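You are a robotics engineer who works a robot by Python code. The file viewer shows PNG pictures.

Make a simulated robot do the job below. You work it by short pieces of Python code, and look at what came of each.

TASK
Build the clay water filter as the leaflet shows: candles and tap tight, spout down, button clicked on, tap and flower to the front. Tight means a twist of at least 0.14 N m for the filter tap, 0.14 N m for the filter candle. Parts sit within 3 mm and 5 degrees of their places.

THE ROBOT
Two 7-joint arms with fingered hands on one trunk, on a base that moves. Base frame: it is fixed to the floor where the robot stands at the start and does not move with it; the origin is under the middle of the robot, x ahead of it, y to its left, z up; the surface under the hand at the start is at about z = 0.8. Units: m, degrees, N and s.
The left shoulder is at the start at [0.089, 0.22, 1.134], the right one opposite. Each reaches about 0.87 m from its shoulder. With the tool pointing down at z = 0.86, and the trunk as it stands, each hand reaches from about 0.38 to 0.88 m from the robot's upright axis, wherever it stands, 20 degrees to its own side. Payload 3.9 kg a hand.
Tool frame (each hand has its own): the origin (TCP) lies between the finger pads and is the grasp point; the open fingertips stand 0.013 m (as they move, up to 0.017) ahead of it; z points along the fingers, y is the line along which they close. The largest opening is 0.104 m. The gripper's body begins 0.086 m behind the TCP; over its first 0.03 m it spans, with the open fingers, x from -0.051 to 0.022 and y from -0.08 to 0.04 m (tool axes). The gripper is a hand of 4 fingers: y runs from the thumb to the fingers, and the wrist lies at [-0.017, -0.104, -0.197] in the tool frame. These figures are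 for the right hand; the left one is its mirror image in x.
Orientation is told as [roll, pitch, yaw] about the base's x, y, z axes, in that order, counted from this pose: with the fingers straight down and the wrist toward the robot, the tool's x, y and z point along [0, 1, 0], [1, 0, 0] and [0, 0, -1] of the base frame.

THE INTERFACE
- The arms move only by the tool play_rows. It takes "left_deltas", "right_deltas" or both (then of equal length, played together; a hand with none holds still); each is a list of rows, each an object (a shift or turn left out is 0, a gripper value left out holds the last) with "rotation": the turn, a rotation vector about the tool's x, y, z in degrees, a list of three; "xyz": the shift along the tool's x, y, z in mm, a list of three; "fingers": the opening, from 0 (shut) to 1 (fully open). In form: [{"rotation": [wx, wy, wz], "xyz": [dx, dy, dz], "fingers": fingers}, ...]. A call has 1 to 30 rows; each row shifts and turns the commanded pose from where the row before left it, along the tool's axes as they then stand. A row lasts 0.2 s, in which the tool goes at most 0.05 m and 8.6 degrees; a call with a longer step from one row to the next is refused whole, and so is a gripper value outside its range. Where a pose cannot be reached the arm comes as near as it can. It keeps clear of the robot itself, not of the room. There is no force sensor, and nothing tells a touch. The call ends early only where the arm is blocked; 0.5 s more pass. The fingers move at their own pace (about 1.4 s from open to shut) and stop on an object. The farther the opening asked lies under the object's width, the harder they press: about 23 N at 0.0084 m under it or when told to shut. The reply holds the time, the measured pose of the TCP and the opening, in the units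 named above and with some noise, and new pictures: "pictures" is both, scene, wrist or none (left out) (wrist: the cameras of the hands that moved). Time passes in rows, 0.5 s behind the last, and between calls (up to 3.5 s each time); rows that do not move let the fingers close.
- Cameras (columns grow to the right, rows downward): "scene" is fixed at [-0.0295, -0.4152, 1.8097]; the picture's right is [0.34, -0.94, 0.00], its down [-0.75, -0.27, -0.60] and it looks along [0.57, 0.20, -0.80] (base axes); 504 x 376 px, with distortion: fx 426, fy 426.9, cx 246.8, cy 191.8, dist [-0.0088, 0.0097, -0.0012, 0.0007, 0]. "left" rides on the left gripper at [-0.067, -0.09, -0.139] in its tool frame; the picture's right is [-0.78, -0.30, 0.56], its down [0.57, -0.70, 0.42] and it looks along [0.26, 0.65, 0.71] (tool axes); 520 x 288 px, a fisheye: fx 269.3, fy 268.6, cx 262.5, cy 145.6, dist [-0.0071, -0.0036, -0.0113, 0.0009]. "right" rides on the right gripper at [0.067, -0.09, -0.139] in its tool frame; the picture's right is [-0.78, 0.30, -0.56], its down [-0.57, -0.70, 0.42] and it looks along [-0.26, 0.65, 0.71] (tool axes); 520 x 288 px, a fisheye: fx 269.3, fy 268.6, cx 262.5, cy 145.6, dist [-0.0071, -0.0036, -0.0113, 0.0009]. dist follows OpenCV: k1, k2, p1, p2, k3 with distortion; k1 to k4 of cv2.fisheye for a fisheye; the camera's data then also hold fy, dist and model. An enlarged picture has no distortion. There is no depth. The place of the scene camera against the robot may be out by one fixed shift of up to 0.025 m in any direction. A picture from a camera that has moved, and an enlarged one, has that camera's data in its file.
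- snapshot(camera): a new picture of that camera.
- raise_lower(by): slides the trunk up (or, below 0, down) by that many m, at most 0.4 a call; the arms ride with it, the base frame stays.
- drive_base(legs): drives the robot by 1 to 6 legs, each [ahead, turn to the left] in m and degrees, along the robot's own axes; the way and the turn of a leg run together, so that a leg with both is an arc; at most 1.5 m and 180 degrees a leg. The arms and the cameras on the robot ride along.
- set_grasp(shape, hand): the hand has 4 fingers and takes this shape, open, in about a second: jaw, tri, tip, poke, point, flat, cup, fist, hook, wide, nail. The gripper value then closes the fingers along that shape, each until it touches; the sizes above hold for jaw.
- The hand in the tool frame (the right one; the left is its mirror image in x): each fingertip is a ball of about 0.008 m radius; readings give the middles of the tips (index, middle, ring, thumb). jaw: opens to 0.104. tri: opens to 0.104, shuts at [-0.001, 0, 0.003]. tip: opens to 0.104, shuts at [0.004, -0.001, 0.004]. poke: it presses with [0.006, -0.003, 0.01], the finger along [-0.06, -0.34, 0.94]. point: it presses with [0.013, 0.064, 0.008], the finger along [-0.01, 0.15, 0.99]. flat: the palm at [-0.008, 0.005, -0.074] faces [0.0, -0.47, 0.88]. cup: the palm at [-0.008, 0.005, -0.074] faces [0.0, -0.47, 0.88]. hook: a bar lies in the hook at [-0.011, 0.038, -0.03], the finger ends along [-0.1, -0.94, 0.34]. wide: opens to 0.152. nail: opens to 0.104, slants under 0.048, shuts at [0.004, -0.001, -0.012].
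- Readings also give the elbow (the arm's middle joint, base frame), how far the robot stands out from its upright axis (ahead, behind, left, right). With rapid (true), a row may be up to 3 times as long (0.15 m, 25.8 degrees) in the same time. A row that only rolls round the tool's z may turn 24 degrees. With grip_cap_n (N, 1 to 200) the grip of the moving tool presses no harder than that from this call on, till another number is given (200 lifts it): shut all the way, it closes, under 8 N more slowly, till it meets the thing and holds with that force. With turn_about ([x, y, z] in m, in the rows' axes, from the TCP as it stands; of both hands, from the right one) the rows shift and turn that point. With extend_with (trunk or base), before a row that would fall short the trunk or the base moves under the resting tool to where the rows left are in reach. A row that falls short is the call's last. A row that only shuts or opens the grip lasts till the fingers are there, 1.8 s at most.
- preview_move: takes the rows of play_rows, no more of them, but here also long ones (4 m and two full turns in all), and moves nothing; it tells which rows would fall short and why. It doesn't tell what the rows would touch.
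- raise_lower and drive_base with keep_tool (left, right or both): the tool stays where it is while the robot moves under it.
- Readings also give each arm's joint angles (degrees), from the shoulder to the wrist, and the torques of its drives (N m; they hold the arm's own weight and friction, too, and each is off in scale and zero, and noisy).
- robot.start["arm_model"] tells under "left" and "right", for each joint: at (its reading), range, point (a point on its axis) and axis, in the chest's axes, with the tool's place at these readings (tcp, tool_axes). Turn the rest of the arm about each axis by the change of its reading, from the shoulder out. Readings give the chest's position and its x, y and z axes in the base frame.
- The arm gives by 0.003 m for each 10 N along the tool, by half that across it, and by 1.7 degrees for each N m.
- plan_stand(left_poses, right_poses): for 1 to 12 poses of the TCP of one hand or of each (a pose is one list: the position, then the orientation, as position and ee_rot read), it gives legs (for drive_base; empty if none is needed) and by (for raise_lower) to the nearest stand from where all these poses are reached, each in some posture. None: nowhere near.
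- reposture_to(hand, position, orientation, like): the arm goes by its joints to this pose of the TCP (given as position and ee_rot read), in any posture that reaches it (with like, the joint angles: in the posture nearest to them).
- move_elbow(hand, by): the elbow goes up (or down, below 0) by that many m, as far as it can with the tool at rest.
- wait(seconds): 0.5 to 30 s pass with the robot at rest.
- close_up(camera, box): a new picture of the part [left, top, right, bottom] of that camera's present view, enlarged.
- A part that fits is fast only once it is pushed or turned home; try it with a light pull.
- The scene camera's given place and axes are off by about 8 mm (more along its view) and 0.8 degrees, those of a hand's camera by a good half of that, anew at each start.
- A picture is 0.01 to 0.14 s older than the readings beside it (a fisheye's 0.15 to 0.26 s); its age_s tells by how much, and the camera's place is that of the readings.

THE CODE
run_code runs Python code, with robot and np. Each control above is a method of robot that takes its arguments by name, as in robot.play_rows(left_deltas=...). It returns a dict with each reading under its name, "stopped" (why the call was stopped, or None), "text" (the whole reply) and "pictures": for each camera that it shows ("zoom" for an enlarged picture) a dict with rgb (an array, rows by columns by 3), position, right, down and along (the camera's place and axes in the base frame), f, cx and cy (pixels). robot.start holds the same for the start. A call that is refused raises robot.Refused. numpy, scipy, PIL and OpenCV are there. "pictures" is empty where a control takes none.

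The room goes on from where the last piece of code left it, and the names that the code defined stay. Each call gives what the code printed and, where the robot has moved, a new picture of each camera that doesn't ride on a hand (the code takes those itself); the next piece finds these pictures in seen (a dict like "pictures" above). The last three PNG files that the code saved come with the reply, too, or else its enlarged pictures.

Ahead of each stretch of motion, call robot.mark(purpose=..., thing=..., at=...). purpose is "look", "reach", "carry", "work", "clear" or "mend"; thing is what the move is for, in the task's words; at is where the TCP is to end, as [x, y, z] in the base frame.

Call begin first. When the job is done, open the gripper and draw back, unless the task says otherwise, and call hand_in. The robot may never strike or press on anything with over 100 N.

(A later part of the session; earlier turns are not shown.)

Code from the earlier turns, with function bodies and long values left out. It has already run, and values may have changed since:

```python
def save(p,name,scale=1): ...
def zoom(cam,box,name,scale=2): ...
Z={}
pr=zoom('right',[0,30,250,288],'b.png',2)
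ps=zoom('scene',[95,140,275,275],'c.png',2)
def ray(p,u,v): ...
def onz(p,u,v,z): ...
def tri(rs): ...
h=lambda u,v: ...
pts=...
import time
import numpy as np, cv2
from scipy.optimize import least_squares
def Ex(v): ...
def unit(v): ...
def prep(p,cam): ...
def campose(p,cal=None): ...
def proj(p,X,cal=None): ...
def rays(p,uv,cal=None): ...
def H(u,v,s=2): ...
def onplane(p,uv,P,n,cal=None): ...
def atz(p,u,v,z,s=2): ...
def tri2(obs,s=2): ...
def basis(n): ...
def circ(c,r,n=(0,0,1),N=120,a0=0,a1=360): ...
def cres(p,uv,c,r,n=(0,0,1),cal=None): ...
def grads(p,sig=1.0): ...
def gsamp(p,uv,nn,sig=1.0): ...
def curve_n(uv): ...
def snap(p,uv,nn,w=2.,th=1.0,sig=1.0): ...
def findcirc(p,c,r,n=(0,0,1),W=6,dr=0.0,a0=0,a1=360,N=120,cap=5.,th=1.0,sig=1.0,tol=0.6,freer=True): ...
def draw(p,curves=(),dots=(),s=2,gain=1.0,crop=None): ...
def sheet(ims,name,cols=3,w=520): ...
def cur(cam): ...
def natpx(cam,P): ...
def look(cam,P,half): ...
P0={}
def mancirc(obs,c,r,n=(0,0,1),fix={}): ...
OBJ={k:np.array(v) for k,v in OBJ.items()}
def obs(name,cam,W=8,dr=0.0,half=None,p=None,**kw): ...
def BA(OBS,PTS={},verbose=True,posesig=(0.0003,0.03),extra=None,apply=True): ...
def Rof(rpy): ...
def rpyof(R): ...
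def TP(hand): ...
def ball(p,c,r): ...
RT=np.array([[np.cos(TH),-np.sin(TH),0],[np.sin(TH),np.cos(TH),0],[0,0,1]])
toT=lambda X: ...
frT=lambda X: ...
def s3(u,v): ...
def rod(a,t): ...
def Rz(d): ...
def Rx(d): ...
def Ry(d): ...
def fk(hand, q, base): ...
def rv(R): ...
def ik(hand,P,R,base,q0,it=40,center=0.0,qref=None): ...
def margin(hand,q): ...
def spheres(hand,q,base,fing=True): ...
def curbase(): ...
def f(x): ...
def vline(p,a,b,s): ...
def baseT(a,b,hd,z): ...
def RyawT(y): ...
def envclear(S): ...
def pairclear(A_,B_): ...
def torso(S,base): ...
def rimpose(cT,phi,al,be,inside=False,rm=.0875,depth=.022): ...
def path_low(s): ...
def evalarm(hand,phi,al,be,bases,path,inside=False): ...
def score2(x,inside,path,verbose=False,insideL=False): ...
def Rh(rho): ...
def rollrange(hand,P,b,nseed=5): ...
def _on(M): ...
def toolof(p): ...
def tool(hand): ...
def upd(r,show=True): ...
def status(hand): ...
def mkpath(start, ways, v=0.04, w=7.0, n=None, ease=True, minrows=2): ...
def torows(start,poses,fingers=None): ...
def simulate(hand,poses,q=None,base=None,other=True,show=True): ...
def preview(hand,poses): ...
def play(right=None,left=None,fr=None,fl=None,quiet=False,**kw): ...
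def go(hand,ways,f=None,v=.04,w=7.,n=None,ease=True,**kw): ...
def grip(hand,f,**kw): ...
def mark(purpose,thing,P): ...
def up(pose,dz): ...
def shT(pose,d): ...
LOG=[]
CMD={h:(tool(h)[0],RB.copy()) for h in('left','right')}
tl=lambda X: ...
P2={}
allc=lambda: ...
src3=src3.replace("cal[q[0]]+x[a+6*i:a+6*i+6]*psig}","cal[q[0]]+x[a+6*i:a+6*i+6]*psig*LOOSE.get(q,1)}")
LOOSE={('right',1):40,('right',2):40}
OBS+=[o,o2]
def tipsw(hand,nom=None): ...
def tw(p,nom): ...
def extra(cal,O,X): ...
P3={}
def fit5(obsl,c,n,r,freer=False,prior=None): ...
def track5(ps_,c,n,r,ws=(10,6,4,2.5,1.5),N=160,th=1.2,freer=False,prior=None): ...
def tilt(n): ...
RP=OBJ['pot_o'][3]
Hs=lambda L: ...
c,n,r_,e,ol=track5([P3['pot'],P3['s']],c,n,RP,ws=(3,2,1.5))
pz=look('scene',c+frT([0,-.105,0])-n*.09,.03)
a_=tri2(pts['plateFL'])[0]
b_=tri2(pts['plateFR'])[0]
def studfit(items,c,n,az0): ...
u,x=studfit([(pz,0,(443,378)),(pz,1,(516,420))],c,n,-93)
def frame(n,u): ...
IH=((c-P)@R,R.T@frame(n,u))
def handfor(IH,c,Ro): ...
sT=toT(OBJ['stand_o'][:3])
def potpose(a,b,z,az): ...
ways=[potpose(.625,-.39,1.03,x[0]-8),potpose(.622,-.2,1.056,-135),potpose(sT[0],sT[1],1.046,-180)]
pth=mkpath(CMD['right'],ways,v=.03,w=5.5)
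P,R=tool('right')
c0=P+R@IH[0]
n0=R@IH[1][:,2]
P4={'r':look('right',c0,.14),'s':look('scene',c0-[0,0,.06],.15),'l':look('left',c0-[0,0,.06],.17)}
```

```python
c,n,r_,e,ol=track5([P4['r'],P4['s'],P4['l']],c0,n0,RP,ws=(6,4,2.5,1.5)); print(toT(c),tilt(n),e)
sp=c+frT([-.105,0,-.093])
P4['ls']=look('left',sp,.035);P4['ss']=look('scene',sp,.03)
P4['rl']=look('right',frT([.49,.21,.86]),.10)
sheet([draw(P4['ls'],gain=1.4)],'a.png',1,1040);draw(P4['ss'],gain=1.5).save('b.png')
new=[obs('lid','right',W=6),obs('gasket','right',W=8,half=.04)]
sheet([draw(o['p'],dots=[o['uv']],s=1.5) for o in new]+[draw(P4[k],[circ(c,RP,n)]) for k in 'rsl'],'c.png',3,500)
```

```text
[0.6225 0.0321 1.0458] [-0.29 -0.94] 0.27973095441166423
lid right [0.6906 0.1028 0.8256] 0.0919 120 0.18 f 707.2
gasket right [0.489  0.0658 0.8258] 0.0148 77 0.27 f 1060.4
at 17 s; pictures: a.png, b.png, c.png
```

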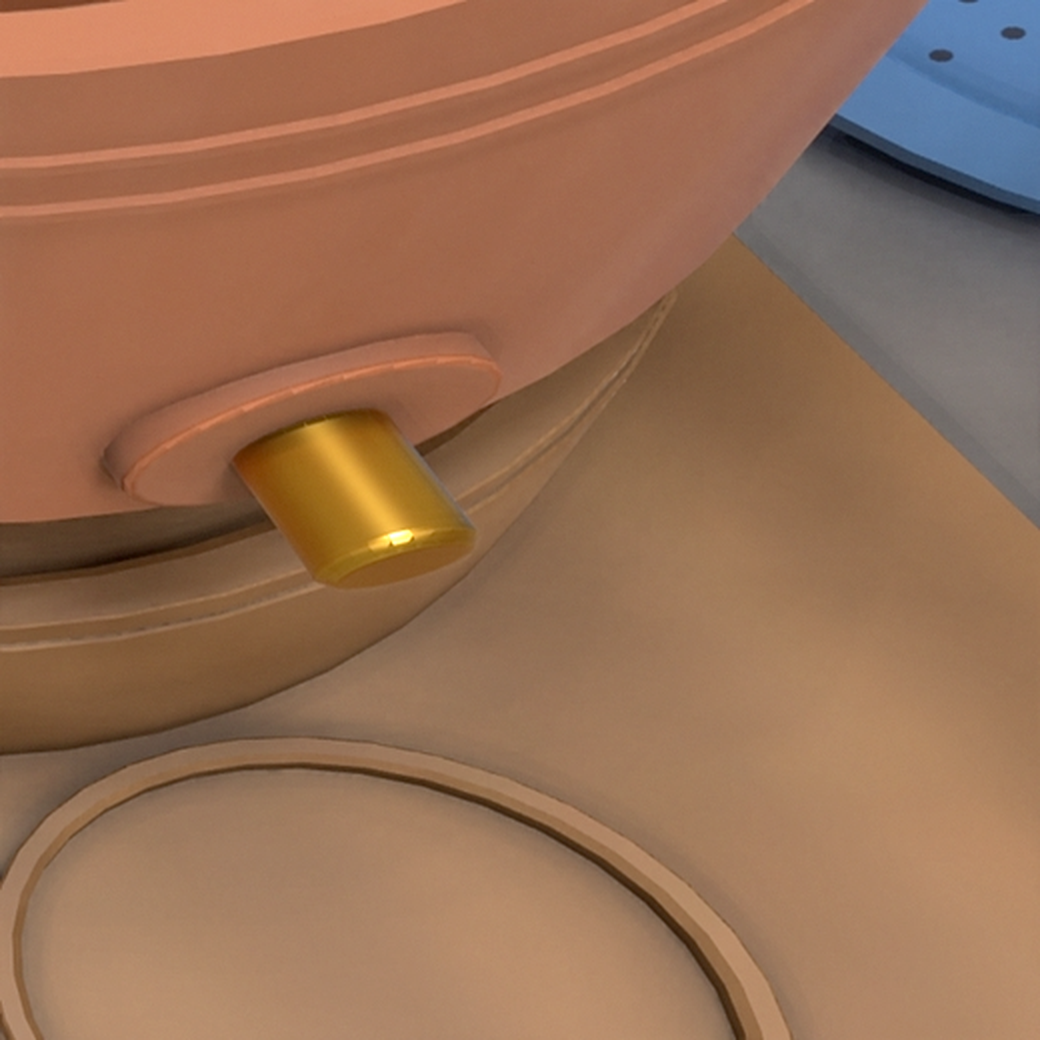

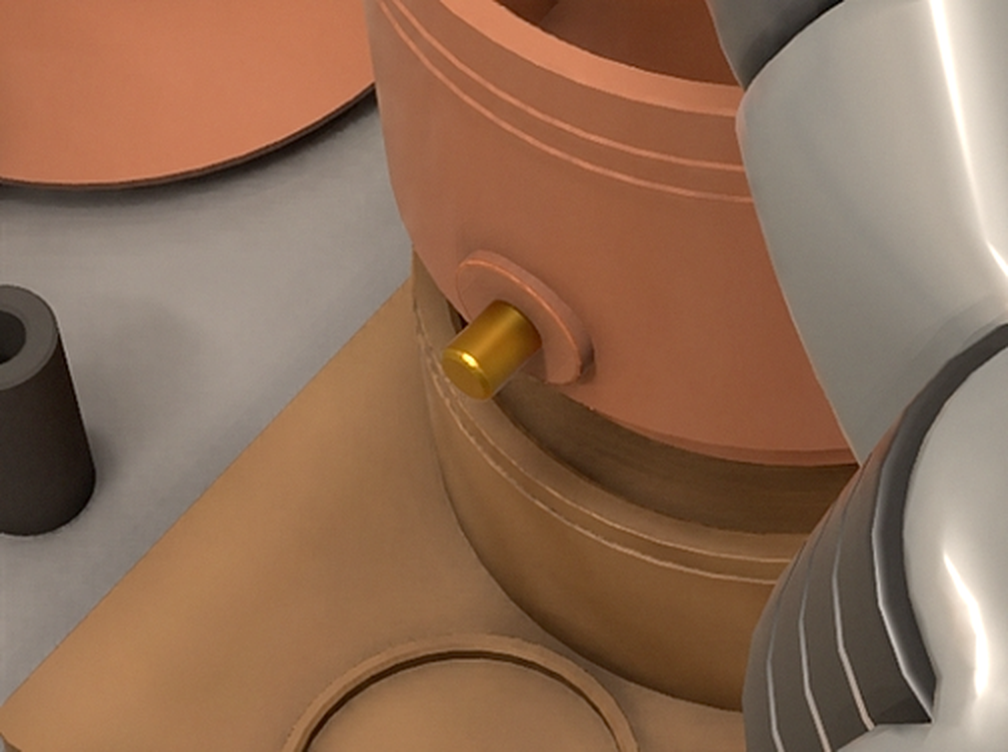

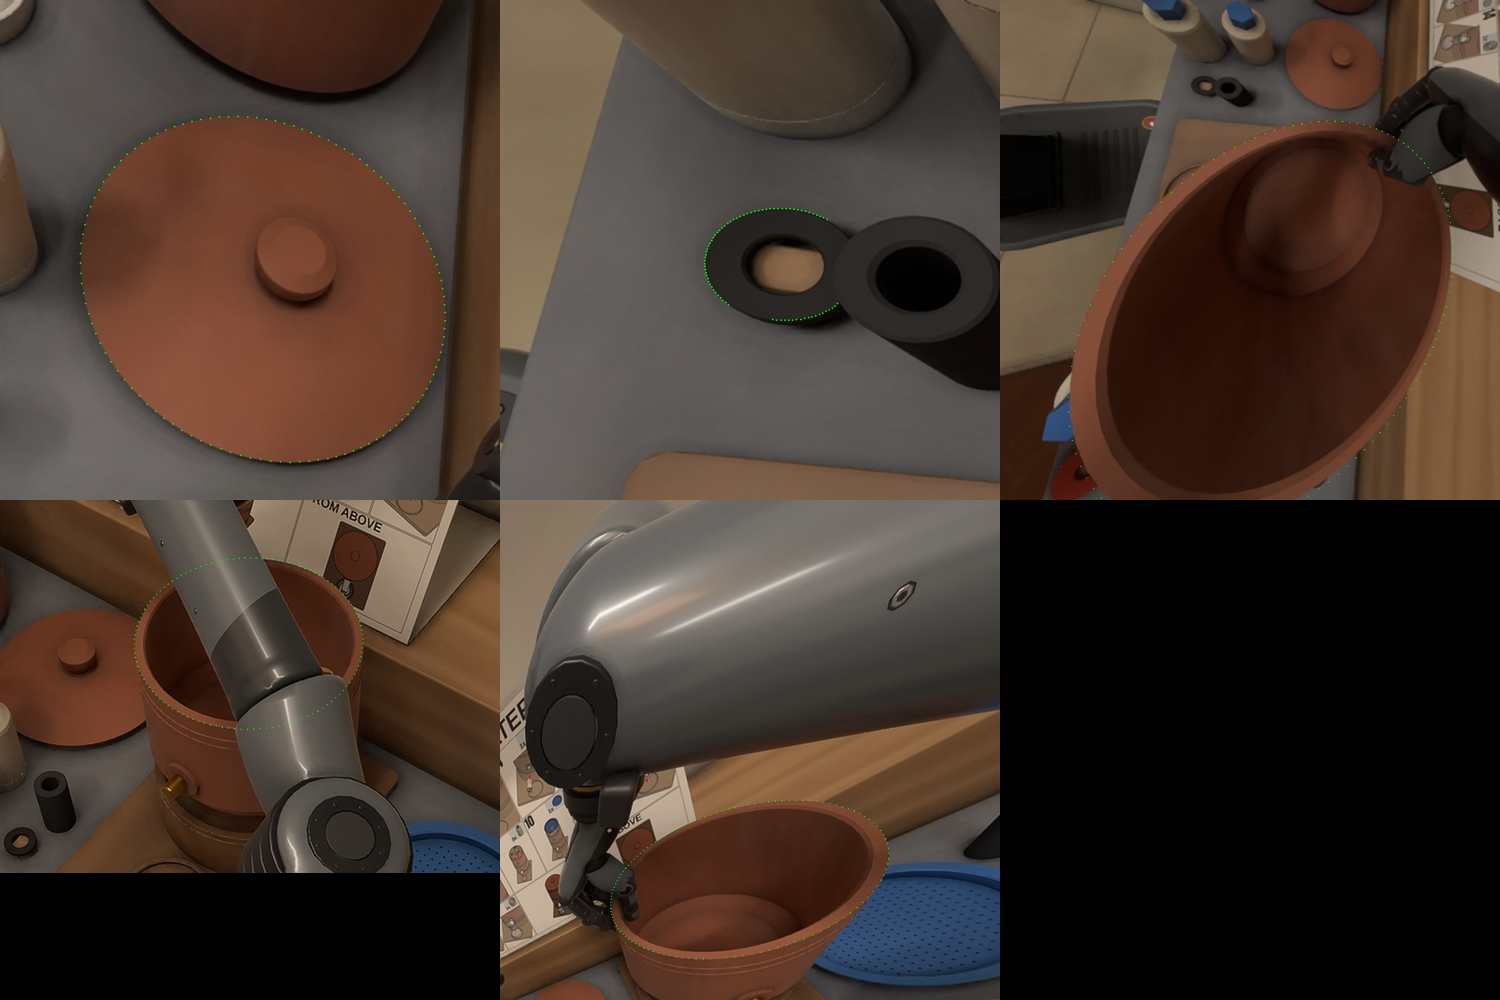

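```python
src3=src3.replace("a=18;b=a+6*len(poses);c=b+O0.size","fn=[k for k in on if k in NRM]; a=18;b=a+6*len(poses);c=b+O0.size;d=c+X0.size")
src3=src3.replace("X0+x[c:].reshape(-1,3)/1000","X0+x[c:d].reshape(-1,3)/1000")
src3=src3.replace("    sub=[","    def nrm(x,k,dflt):\n        if k not in fn: return dflt\n        j=d+2*fn.index(k); e1,e2=basis(NRM[k]); return unit(NRM[k]+.01*(x[j]*e1+x[j+1]*e2))\n    sub=[")
src3=src3.replace("q[3],o['n'],cc","q[3],nrm(x,o['name'],o['n']),cc").replace("x0=np.zeros(c+X0.size)","x0=np.zeros(d+2*len(fn))").replace("[x[:b],x[b:c]/30]","[x[:b],x[b:c]/30,x[d:]/20]")
src3=src3.replace("        for k,q in zip(pn,X): PX[k]=q","        for k,q in zip(pn,X): PX[k]=q\n        NRM.update({k:nrm(s.x,k,None) for k in fn})")
src3=src3.replace("for j,k in enumerate(on): print(k,O[j],np.round(sd[b+4*j:b+4*j+4],1))","for j,k in enumerate(on):\n            if verbose is True or k in verbose: print(k,'T',toT(O[j][:3]),round(O[j][3],4),np.round(sd[b+4*j:b+4*j+4],1),tilt(NRM[k]) if k in fn else '')")
open('vis3.py','w').write(src3); exec(src3); NRM={}
c,n,r_,e=fit5([(P4['r'],Hs([(680,250),(460,318),(300,455),(146,810),(190,1020),(750,930),(850,810),(938,540),(925,420)]))],c,n,RP)
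cr,nr,r_,e,olr=track5([P4['r']],c,n,RP,ws=(2.5,1.5)); print('right only',toT(cr),tilt(nr),e)
cs_,ns,r_,e,ols=track5([P4['s'],P4['l']],c,n,RP,ws=(5,3,2,1.5)); print('scene+left',toT(cs_),tilt(ns),e)
OBJ['pot_h']=np.r_[cr,RP]; NRM['pot_h']=nr
def inl(ol,c,n,r,name,tol=.7): return [dict(name=name,p=p,uv=uv[np.abs(cres(p,uv,c,r,n))<tol],n=n) for p,uv in ol]
OBS+=new+inl(olr,cr,nr,RP,'pot_h')+inl(ols,cs_,ns,RP,'pot_h')
extra0=extra
TIE=[('pot_h','pot_o')]
def extra(cal,O,X): return np.r_[extra0(cal,O,X),[(O[a][3]-O[b][3])/.00005 for a,b in TIE if a in O and b in O]]
t0=time.time();BA(OBS,extra=extra);print(time.time()-t0)
c=OBJ['pot_h'][:3];n=NRM['pot_h']
u,x=studfit([(P4['ls'],0,(310,437)),(P4['ls'],1,(399,561)),(P4['ss'],0,(519,322)),(P4['ss'],1,(465,374))],c,n,180)
```

```text
right only [0.6215 0.033  1.0443] [-0.39 -0.54] 0.13562773729070085
scene+left [0.6227 0.0319 1.0455] [-0.36 -0.92] 0.18740441714040088
scene [-3.8 -3.6 16.3] [ 0.36  0.19 -0.4 ] +- [1.1 0.8 0.9] [0.05 0.06 0.05]
left [-0.2  0.3  0.4] [-0.29  0.1  -0.53] +- [0.5 0.5 0.7] [0.07 0.07 0.06]
right [3.4 3.1 1.9] [-0.22 -0.09 -0.07] +- [0.3 0.4 0.6] [0.05 0.05 0.06]
gasket T [0.4583 0.1831 0.8264] 0.0149 [0.5 0.4 0.7 0. ] 
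lid T [0.6441 0.2694 0.8263] 0.0918 [0.6 0.5 0.8 0.1] 
pot_h T [0.6225 0.0321 1.0453] 0.0917 [0.4 0.3 0.6 0.1] [-0.39 -0.77]
pot_o T [ 0.6278 -0.4064  0.9535] 0.0917 [0.3 0.3 0.7 0.1] 
stand_o T [0.6204 0.0336 0.8882] 0.0886 [0.4 0.3 0.7 0.1] 
strainer T [ 0.6167 -0.1731  0.8295] 0.0908 [0.3 0.2 0.7 0.1] 
up_o T [0.6203 0.4724 0.9655] 0.0915 [0.9 0.9 0.9 0.2] 
w1 T [ 0.4445 -0.164   0.8261] 0.0219 [0.3 0.3 0.7 0. ] 
w2 T [ 0.443  -0.2311  0.8261] 0.0219 [0.3 0.3 0.7 0. ] 
w3 T [ 0.445  -0.3128  0.826 ] 0.0219 [0.3 0.3 0.7 0. ] 
worst [(0.93, 'pot_h', 'right', 7), (0.59, 'gasket', 'right', 7), (0.57, 'up_o', 'right', 0), (0.55, 'pot_h', 'left', 7), (0.48, 'up_o', 'scene', 0), (0.45, 'gasket', 'left', 0)]
pose corr [0.8 0.8 1.8 0.1 1.7 0.7 1.4]
11.356539011001587
stud [177.5258   0.0903   0.0951   0.1115] [-0.6808 -0.437   0.462  -0.8335 -1.3379  0.8242 -0.4092  0.7899]
at 17 s; pictures: none, as the robot has not moved
```

```python
def corr(hand,c,Ro,ct,Rt):
    D=Rt@Ro.T; Pc,Rc=CMD[hand]; return ct+D@(Pc-c),D@Rc
SC=OBJ['stand_o'][:3].copy()
tg=corr('right',c,frame(n,u),np.r_[SC[:2],1.0205],RT@Rz(180))
go('right',[up(tg,.012),tg],v=.006)
P,R=tool('right')
c0=np.r_[SC[:2],1.0205]
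P5={'r':look('right',c0,.14),'s':look('scene',c0-[0,0,.06],.15),'l':look('left',c0-[0,0,.04],.17)}
c,n,r_,e,ol=track5([P5['r'],P5['s'],P5['l']],c0,[0,0,1],RP,ws=(6,4,2.5,1.5)); print(toT(c),tilt(n),e,'stand',toT(SC))
sp=c+frT([-.105,0,-.093]); P5['ls']=look('left',sp,.035);P5['ss']=look('scene',sp,.03)
draw(P5['ls'],gain=1.4).save('a.png');draw(P5['ss'],gain=1.5).save('b.png')
sheet([draw(P5[k],[circ(c,RP,n)]) for k in 'rsl'],'c.png',3,500)
```

```text
right t 19.8 T [0.6607 0.1106 0.9739] err(mm,T) [0.2 0.5 0.5] rot(T) [ 0.06 -0.18 -0.09] open 0.005 
   q [78.8, 30.3, -51.4, 67.3, 76.3, -90.3, -2.0] tau [24.11, 6.59, 9.58, 3.46, -0.78, -1.19, 0.29] elbow [ 0.43 -0.17  1.12] chest 1.1232
[0.6192 0.0345 1.0195] [-0.03  0.13] 0.33289239236046775 stand [0.6204 0.0336 0.8882]
at 20 s; pictures: scene, a.png, b.png, c.png
```

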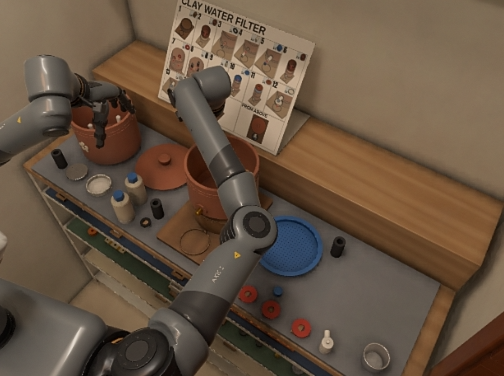

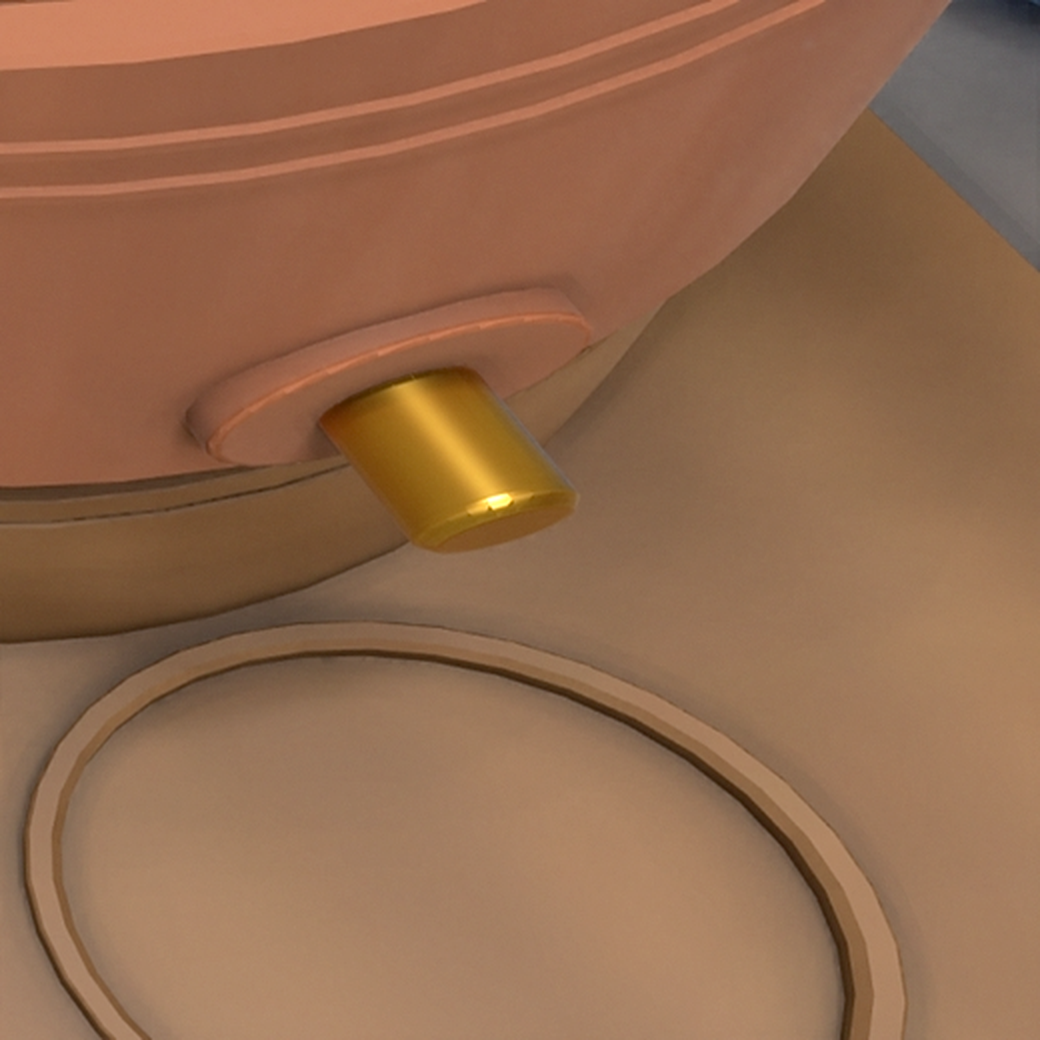

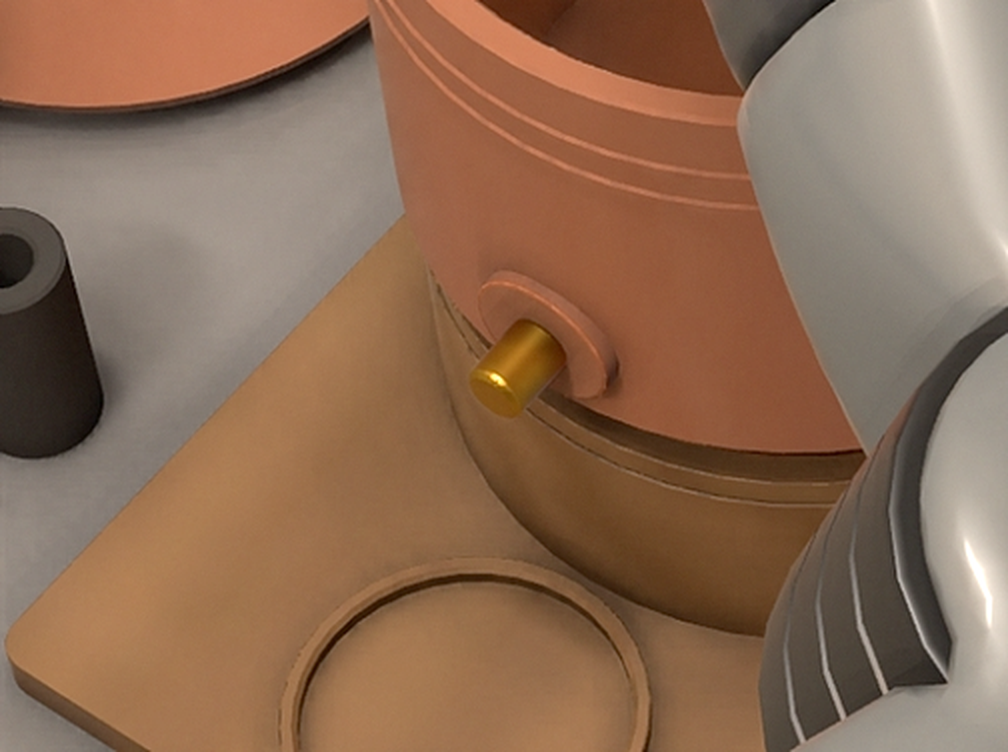

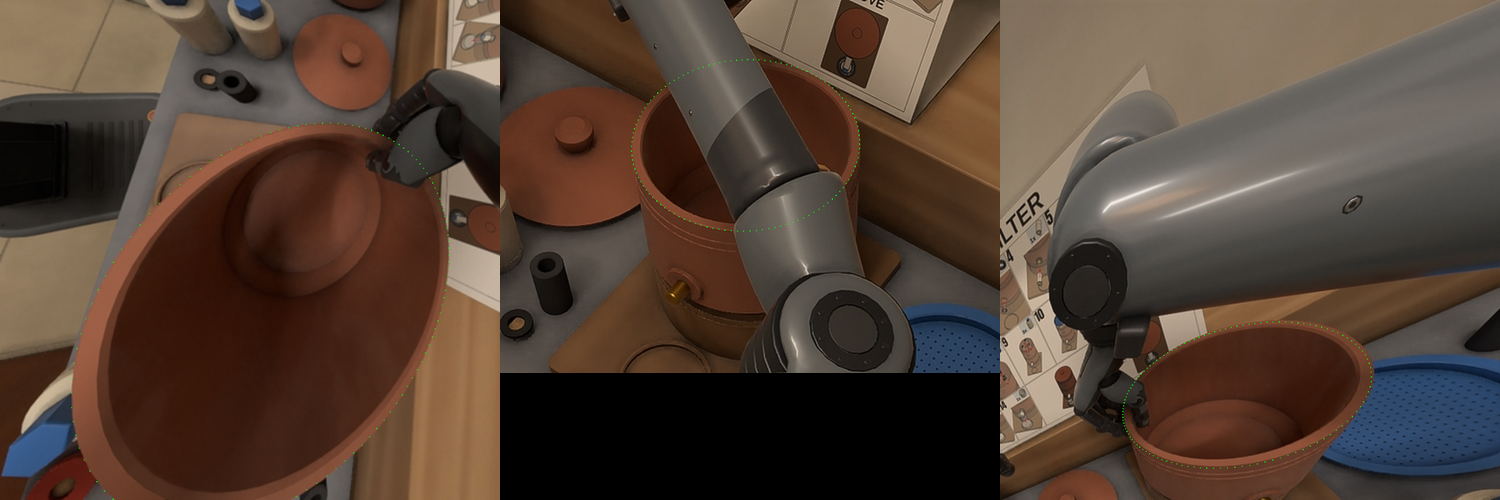

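```python
u,x=studfit([(P5['ls'],0,(402,393)),(P5['ls'],1,(502,526)),(P5['ss'],0,(540,343)),(P5['ss'],1,(493,392))],c,n,180)
tg=corr('right',c,frame(n,u),np.r_[SC[:2],1.0175],RT@Rz(180)); print(toT(tg[0]-CMD['right'][0])*1000)
go('right',[tg],n=2,settle=1)
mark('clear','lower pot',CMD['right'][0]+[0,0,.09])
grip('right',.36)
P5={'r':look('right',c0,.14),'s':look('scene',c0-[0,0,.06],.15),'l':look('left',c0-[0,0,.04],.17)}
c,n,r_,e,ol=track5([P5['r'],P5['s'],P5['l']],c0,[0,0,1],RP,ws=(6,4,2.5,1.5)); print(toT(c),tilt(n),e,'stand',toT(SC))
sp=c+frT([-.105,0,-.093]); P5['ls']=look('left',sp,.035);P5['ss']=look('scene',sp,.03)
draw(P5['ls'],gain=1.4).save('a.png');draw(P5['ss'],gain=1.5).save('b.png')
```

```text
stud [180.9145   0.0904   0.0948   0.111 ] [-1.4681  2.0752  1.32   -1.2964  0.3421 -1.6392  0.1653  0.6144]
[ 2.3458 -1.4199 -1.846 ]
right t 20.6 T [0.66   0.1091 0.9731] err(mm,T) [-2.9  0.4  1.5] rot(T) [ 0.06 -0.2   0.1 ] open 0.0051 
   q [78.7, 30.5, -51.3, 67.2, 76.1, -90.1, -1.6] tau [23.52, 7.47, 8.74, 1.44, -1.06, -1.16, 0.17] elbow [ 0.43 -0.17  1.12] chest 1.1232
right t 22.8 T [0.6606 0.1091 0.9707] err(mm,T) [-2.2  0.4 -0.9] rot(T) [-0.03  0.03  0.12] open 0.0374 
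   q [78.7, 30.0, -51.4, 66.2, 76.2, -90.0, -2.1] tau [19.15, 5.33, 6.91, 1.68, -0.72, 0.26, 0.05] elbow [ 0.43 -0.17  1.11] chest 1.1228
   tips [[0.0094, 0.0266, 0.0035], [-0.011, 0.026, 0.0041], [-0.0322, 0.027, 0.0003], [-0.0005, -0.027, 0.0027]]
[0.62   0.0327 1.0194] [ 0.57 -0.97] 0.4101537504720112 stand [0.6204 0.0336 0.8882]
at 23 s; pictures: scene, a.png, b.png
```

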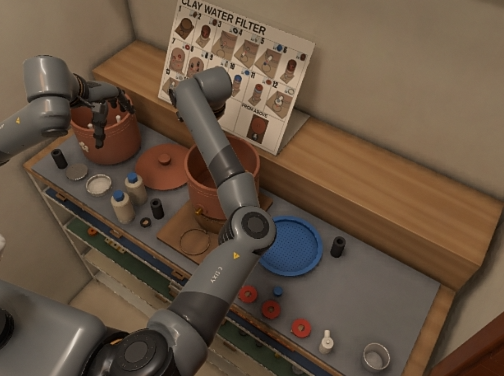

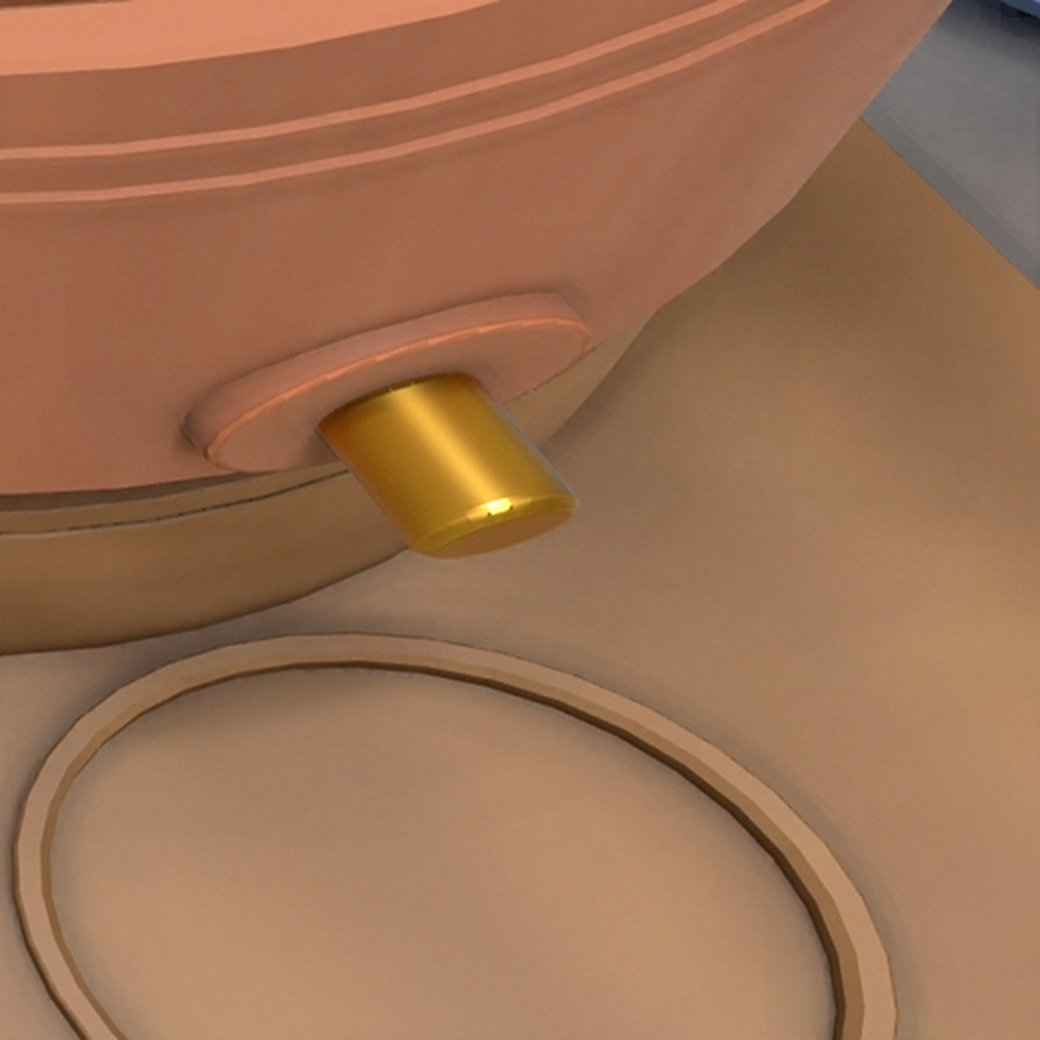

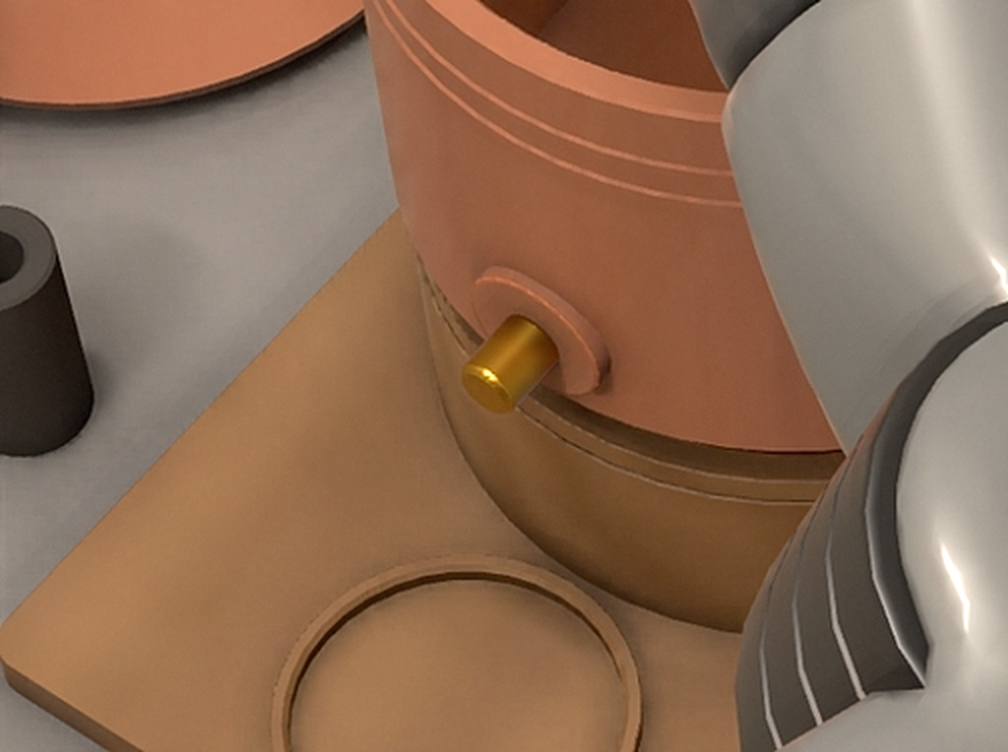

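```python
for ks in ['r','sl','l','rs']:
    cc,nn,r_,e,ol=track5([P5[k] for k in ks],c,n,RP,ws=(4,2.5,1.5)); print(ks,toT(cc),tilt(nn),round(e,2),[len(o[1]) for o in ol],'foot',toT(cc-nn*.138-SC)*1000)
sheet([draw(P5[k],[circ(c,RP,n)]) for k in 'rl'],'a.png',2,780)
draw(P5['s'],[circ(c,RP,n),circ(SC,OBJ['stand_o'][3])],gain=1.3).save('b.png')
```

```text
r [0.6203 0.0344 1.0178] [0.03 0.59] 0.13 [119] foot [-0.1586 -0.6335 -8.3999]
sl [0.6196 0.0326 1.021 ] [-0.14  0.19] 0.32 [102, 142] foot [-0.4092 -1.4607 -5.1954]
l [0.6199 0.0325 1.0213] [ 0.03 -0.06] 0.09 [143] foot [-0.5578 -0.9895 -4.9273]
rs [0.6206 0.0342 1.0181] [0.12 0.24] 0.26 [119, 101] foot [-0.1147  0.0023 -8.0741]
at 23 s; pictures: a.png, b.png
```

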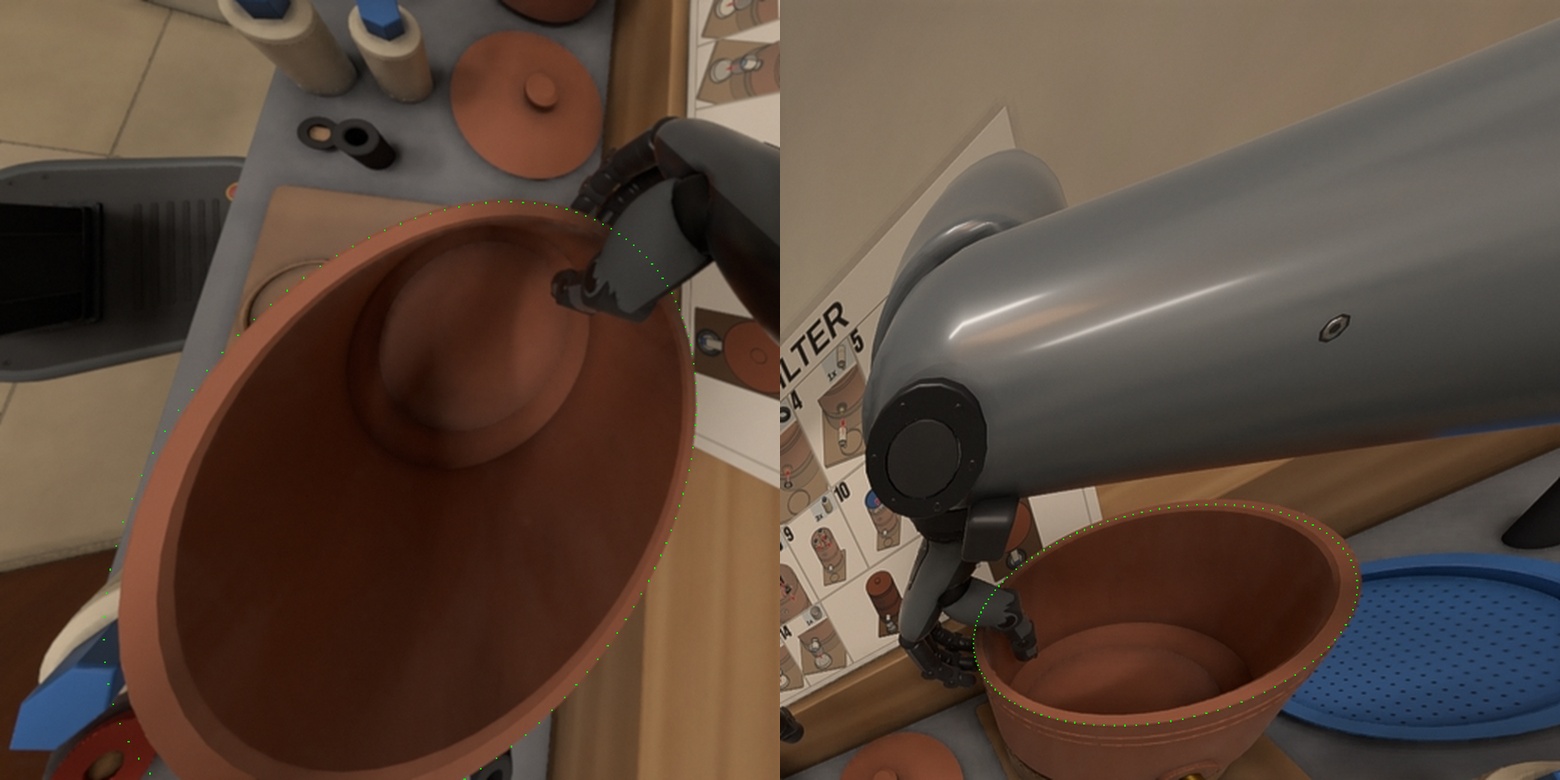

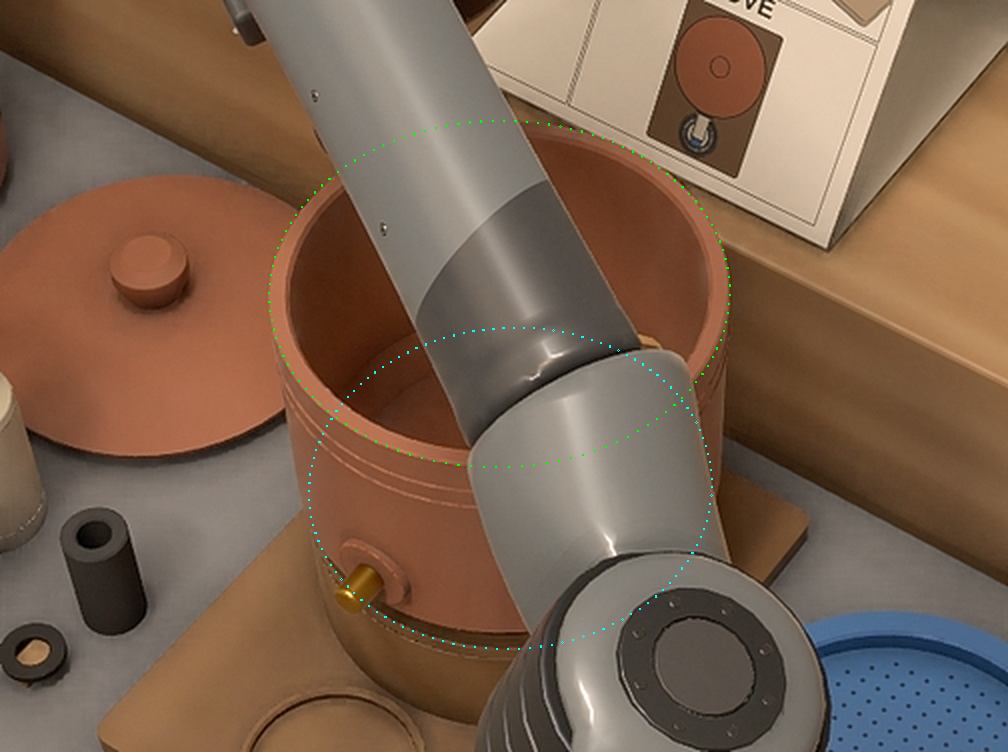

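```python
LOOSE[('right',7)]=12
OBJ['pot_s']=np.r_[frT([.62,.033,1.0205]),RP]; TIE.append(('pot_s','pot_o'))
new=[obs('lid','right',W=6),obs('gasket','right',W=8,half=.04)]
for k in 'rsl':
    cc,nn,r_,e,ol=track5([P5[k]],OBJ['pot_s'][:3],[0,0,1],RP,ws=(6,4,2.5,1.5)); new+=inl(ol,cc,nn,RP,'pot_s'); new[-1]['n']=np.array([0,0,1.])
OBS+=new
BA(OBS,extra=extra)
for o in new: print(o['name'],o['p']['cam'],o['p']['pose'],len(o['uv']))
print([ (l[0],l[1],np.round((l[6]-l[2])@l[3]*1000,1)) for l in LOG])
```

```text
lid right [0.691  0.1016 0.8263] 0.091 120 0.16 f 677.3
gasket right [0.4917 0.0641 0.8264] 0.0148 69 0.12 f 950.7
scene [-4.6 -3.2 15.2] [ 0.37  0.23 -0.37] +- [1.1 0.8 0.9] [0.04 0.06 0.05]
left [-0.6  1.   1.5] [-0.25  0.12 -0.5 ] +- [0.5 0.5 0.7] [0.07 0.07 0.06]
right [2.8 3.3 1.7] [-0.19 -0.06  0.01] +- [0.3 0.4 0.6] [0.05 0.05 0.06]
gasket T [0.4587 0.1841 0.8246] 0.015 [0.5 0.5 0.8 0. ] 
lid T [0.6448 0.2704 0.8249] 0.092 [0.6 0.5 0.8 0.1] 
pot_h T [0.6232 0.0328 1.0442] 0.0919 [0.4 0.3 0.7 0.1] [-0.43 -0.77]
pot_o T [ 0.628  -0.4069  0.9525] 0.0919 [0.3 0.4 0.7 0.1] 
pot_s T [0.6198 0.0333 1.0195] 0.0919 [0.4 0.3 0.7 0.1] 
stand_o T [0.621  0.0342 0.8869] 0.0888 [0.4 0.3 0.7 0.1] 
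strainer T [ 0.6171 -0.1731  0.8281] 0.0911 [0.3 0.3 0.8 0.1] 
up_o T [0.6208 0.4735 0.9648] 0.0917 [1.  0.9 0.9 0.2] 
w1 T [ 0.4445 -0.1638  0.8247] 0.0219 [0.3 0.3 0.8 0. ] 
w2 T [ 0.4429 -0.2311  0.8247] 0.0219 [0.3 0.3 0.8 0. ] 
w3 T [ 0.4449 -0.313   0.8247] 0.0219 [0.3 0.4 0.8 0. ] 
worst [(0.69, 'pot_s', 'right', 10), (0.6, 'gasket', 'right', 7), (0.57, 'up_o', 'right', 0), (0.51, 'up_o', 'scene', 0), (0.51, 'pot_h', 'right', 7), (0.45, 'pot_h', 'scene', 7)]
pose corr [1.3 0.8 1.4 1.2 0.1 1.7 2.1 0.4 5. ]
lid right 10 120
gasket right 10 69
pot_s right 10 115
pot_s scene 10 97
pot_s left 10 136
[('left', 0, array([ 1.1, -0.4, -0.4])), ('right', 0, array([ 0.1, -0.1,  0.5])), ('right', 1, array([-0.3, -0.1, -2.3])), ('right', 2, array([-0.1,  1.2,  0.5])), ('right', 3, array([-0.2,  1.2,  0.7])), ('right', 4, array([-0.9,  1. ,  0. ])), ('right', 5, array([-0. ,  1.1,  0.4])), ('right', 6, array([-2. , -0.3,  0.5])), ('right', 7, array([-0.1,  0.6,  0.1])), ('right', 8, array([-1.8, -0.2,  1.2])), ('right', 9, array([-1.6,  1.1,  0.2])), ('right', 10, array([-0.7,  1.1, -0.5]))]
at 23 s; pictures: 159_zoom.png, 160_zoom.png
```

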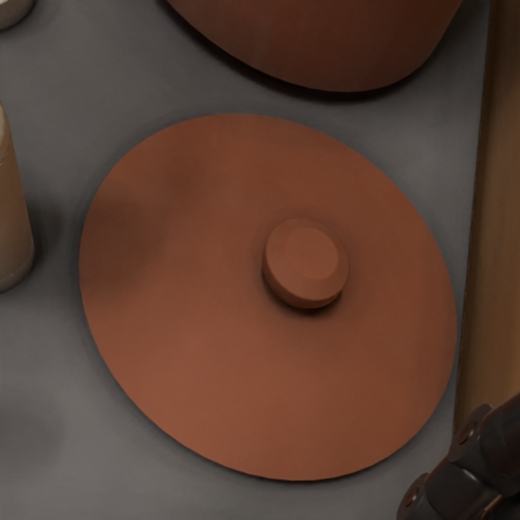

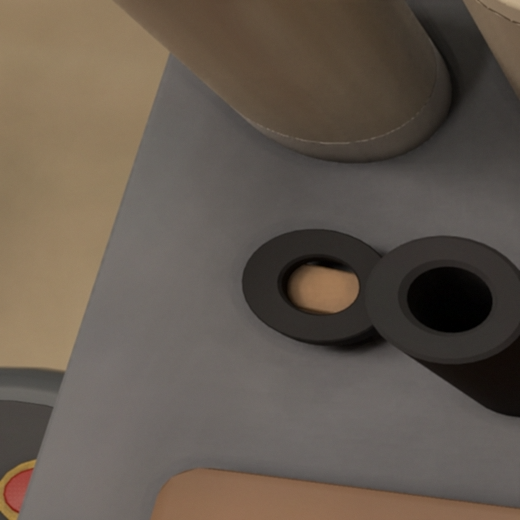

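```python
src3=src3.replace("posesig=(0.0003,0.03)","posesig=(0.0008,0.06)"); open('vis3.py','w').write(src3); exec(src3)
LOOSE={('right',1):20,('right',2):20,('right',7):3}
BA(OBS,extra=extra,verbose=['gasket','pot_s','stand_o'])
ctr=frT([.485,.225,.87])
P6={'r':look('right',ctr,.085),'l':look('left',ctr,.085),'s':look('scene',ctr,.075)}
for k,nm in zip('rls','abc'): draw(P6[k],gain=1.4).save(nm+'.png')
```

```text
scene [-5.  -3.1 15.7] [ 0.38  0.26 -0.29] +- [1.3 0.8 1.2] [0.05 0.07 0.06]
left [-0.6  0.6  1.8] [-0.19  0.13 -0.43] +- [0.6 0.6 1.1] [0.09 0.08 0.08]
right [3.  3.  1.8] [-0.2  -0.04  0.09] +- [0.5 0.5 0.9] [0.06 0.06 0.08]
gasket T [0.4592 0.1843 0.8248] 0.015 [0.7 0.6 1.1 0. ] 
pot_s T [0.6199 0.0331 1.0195] 0.0919 [0.7 0.4 0.9 0.2] 
stand_o T [0.6211 0.0341 0.8869] 0.0888 [0.7 0.4 1.  0.1] 
worst [(0.63, 'pot_s', 'right', 10), (0.6, 'up_o', 'right', 0), (0.59, 'gasket', 'right', 7), (0.5, 'up_o', 'scene', 0), (0.5, 'pot_h', 'right', 7), (0.45, 'gasket', 'left', 0)]
pose corr [0.7 0.6 0.8 1.3 0.  1.6 1.3 0.7 2.1]
at 23 s; pictures: a.png, b.png, c.png
```

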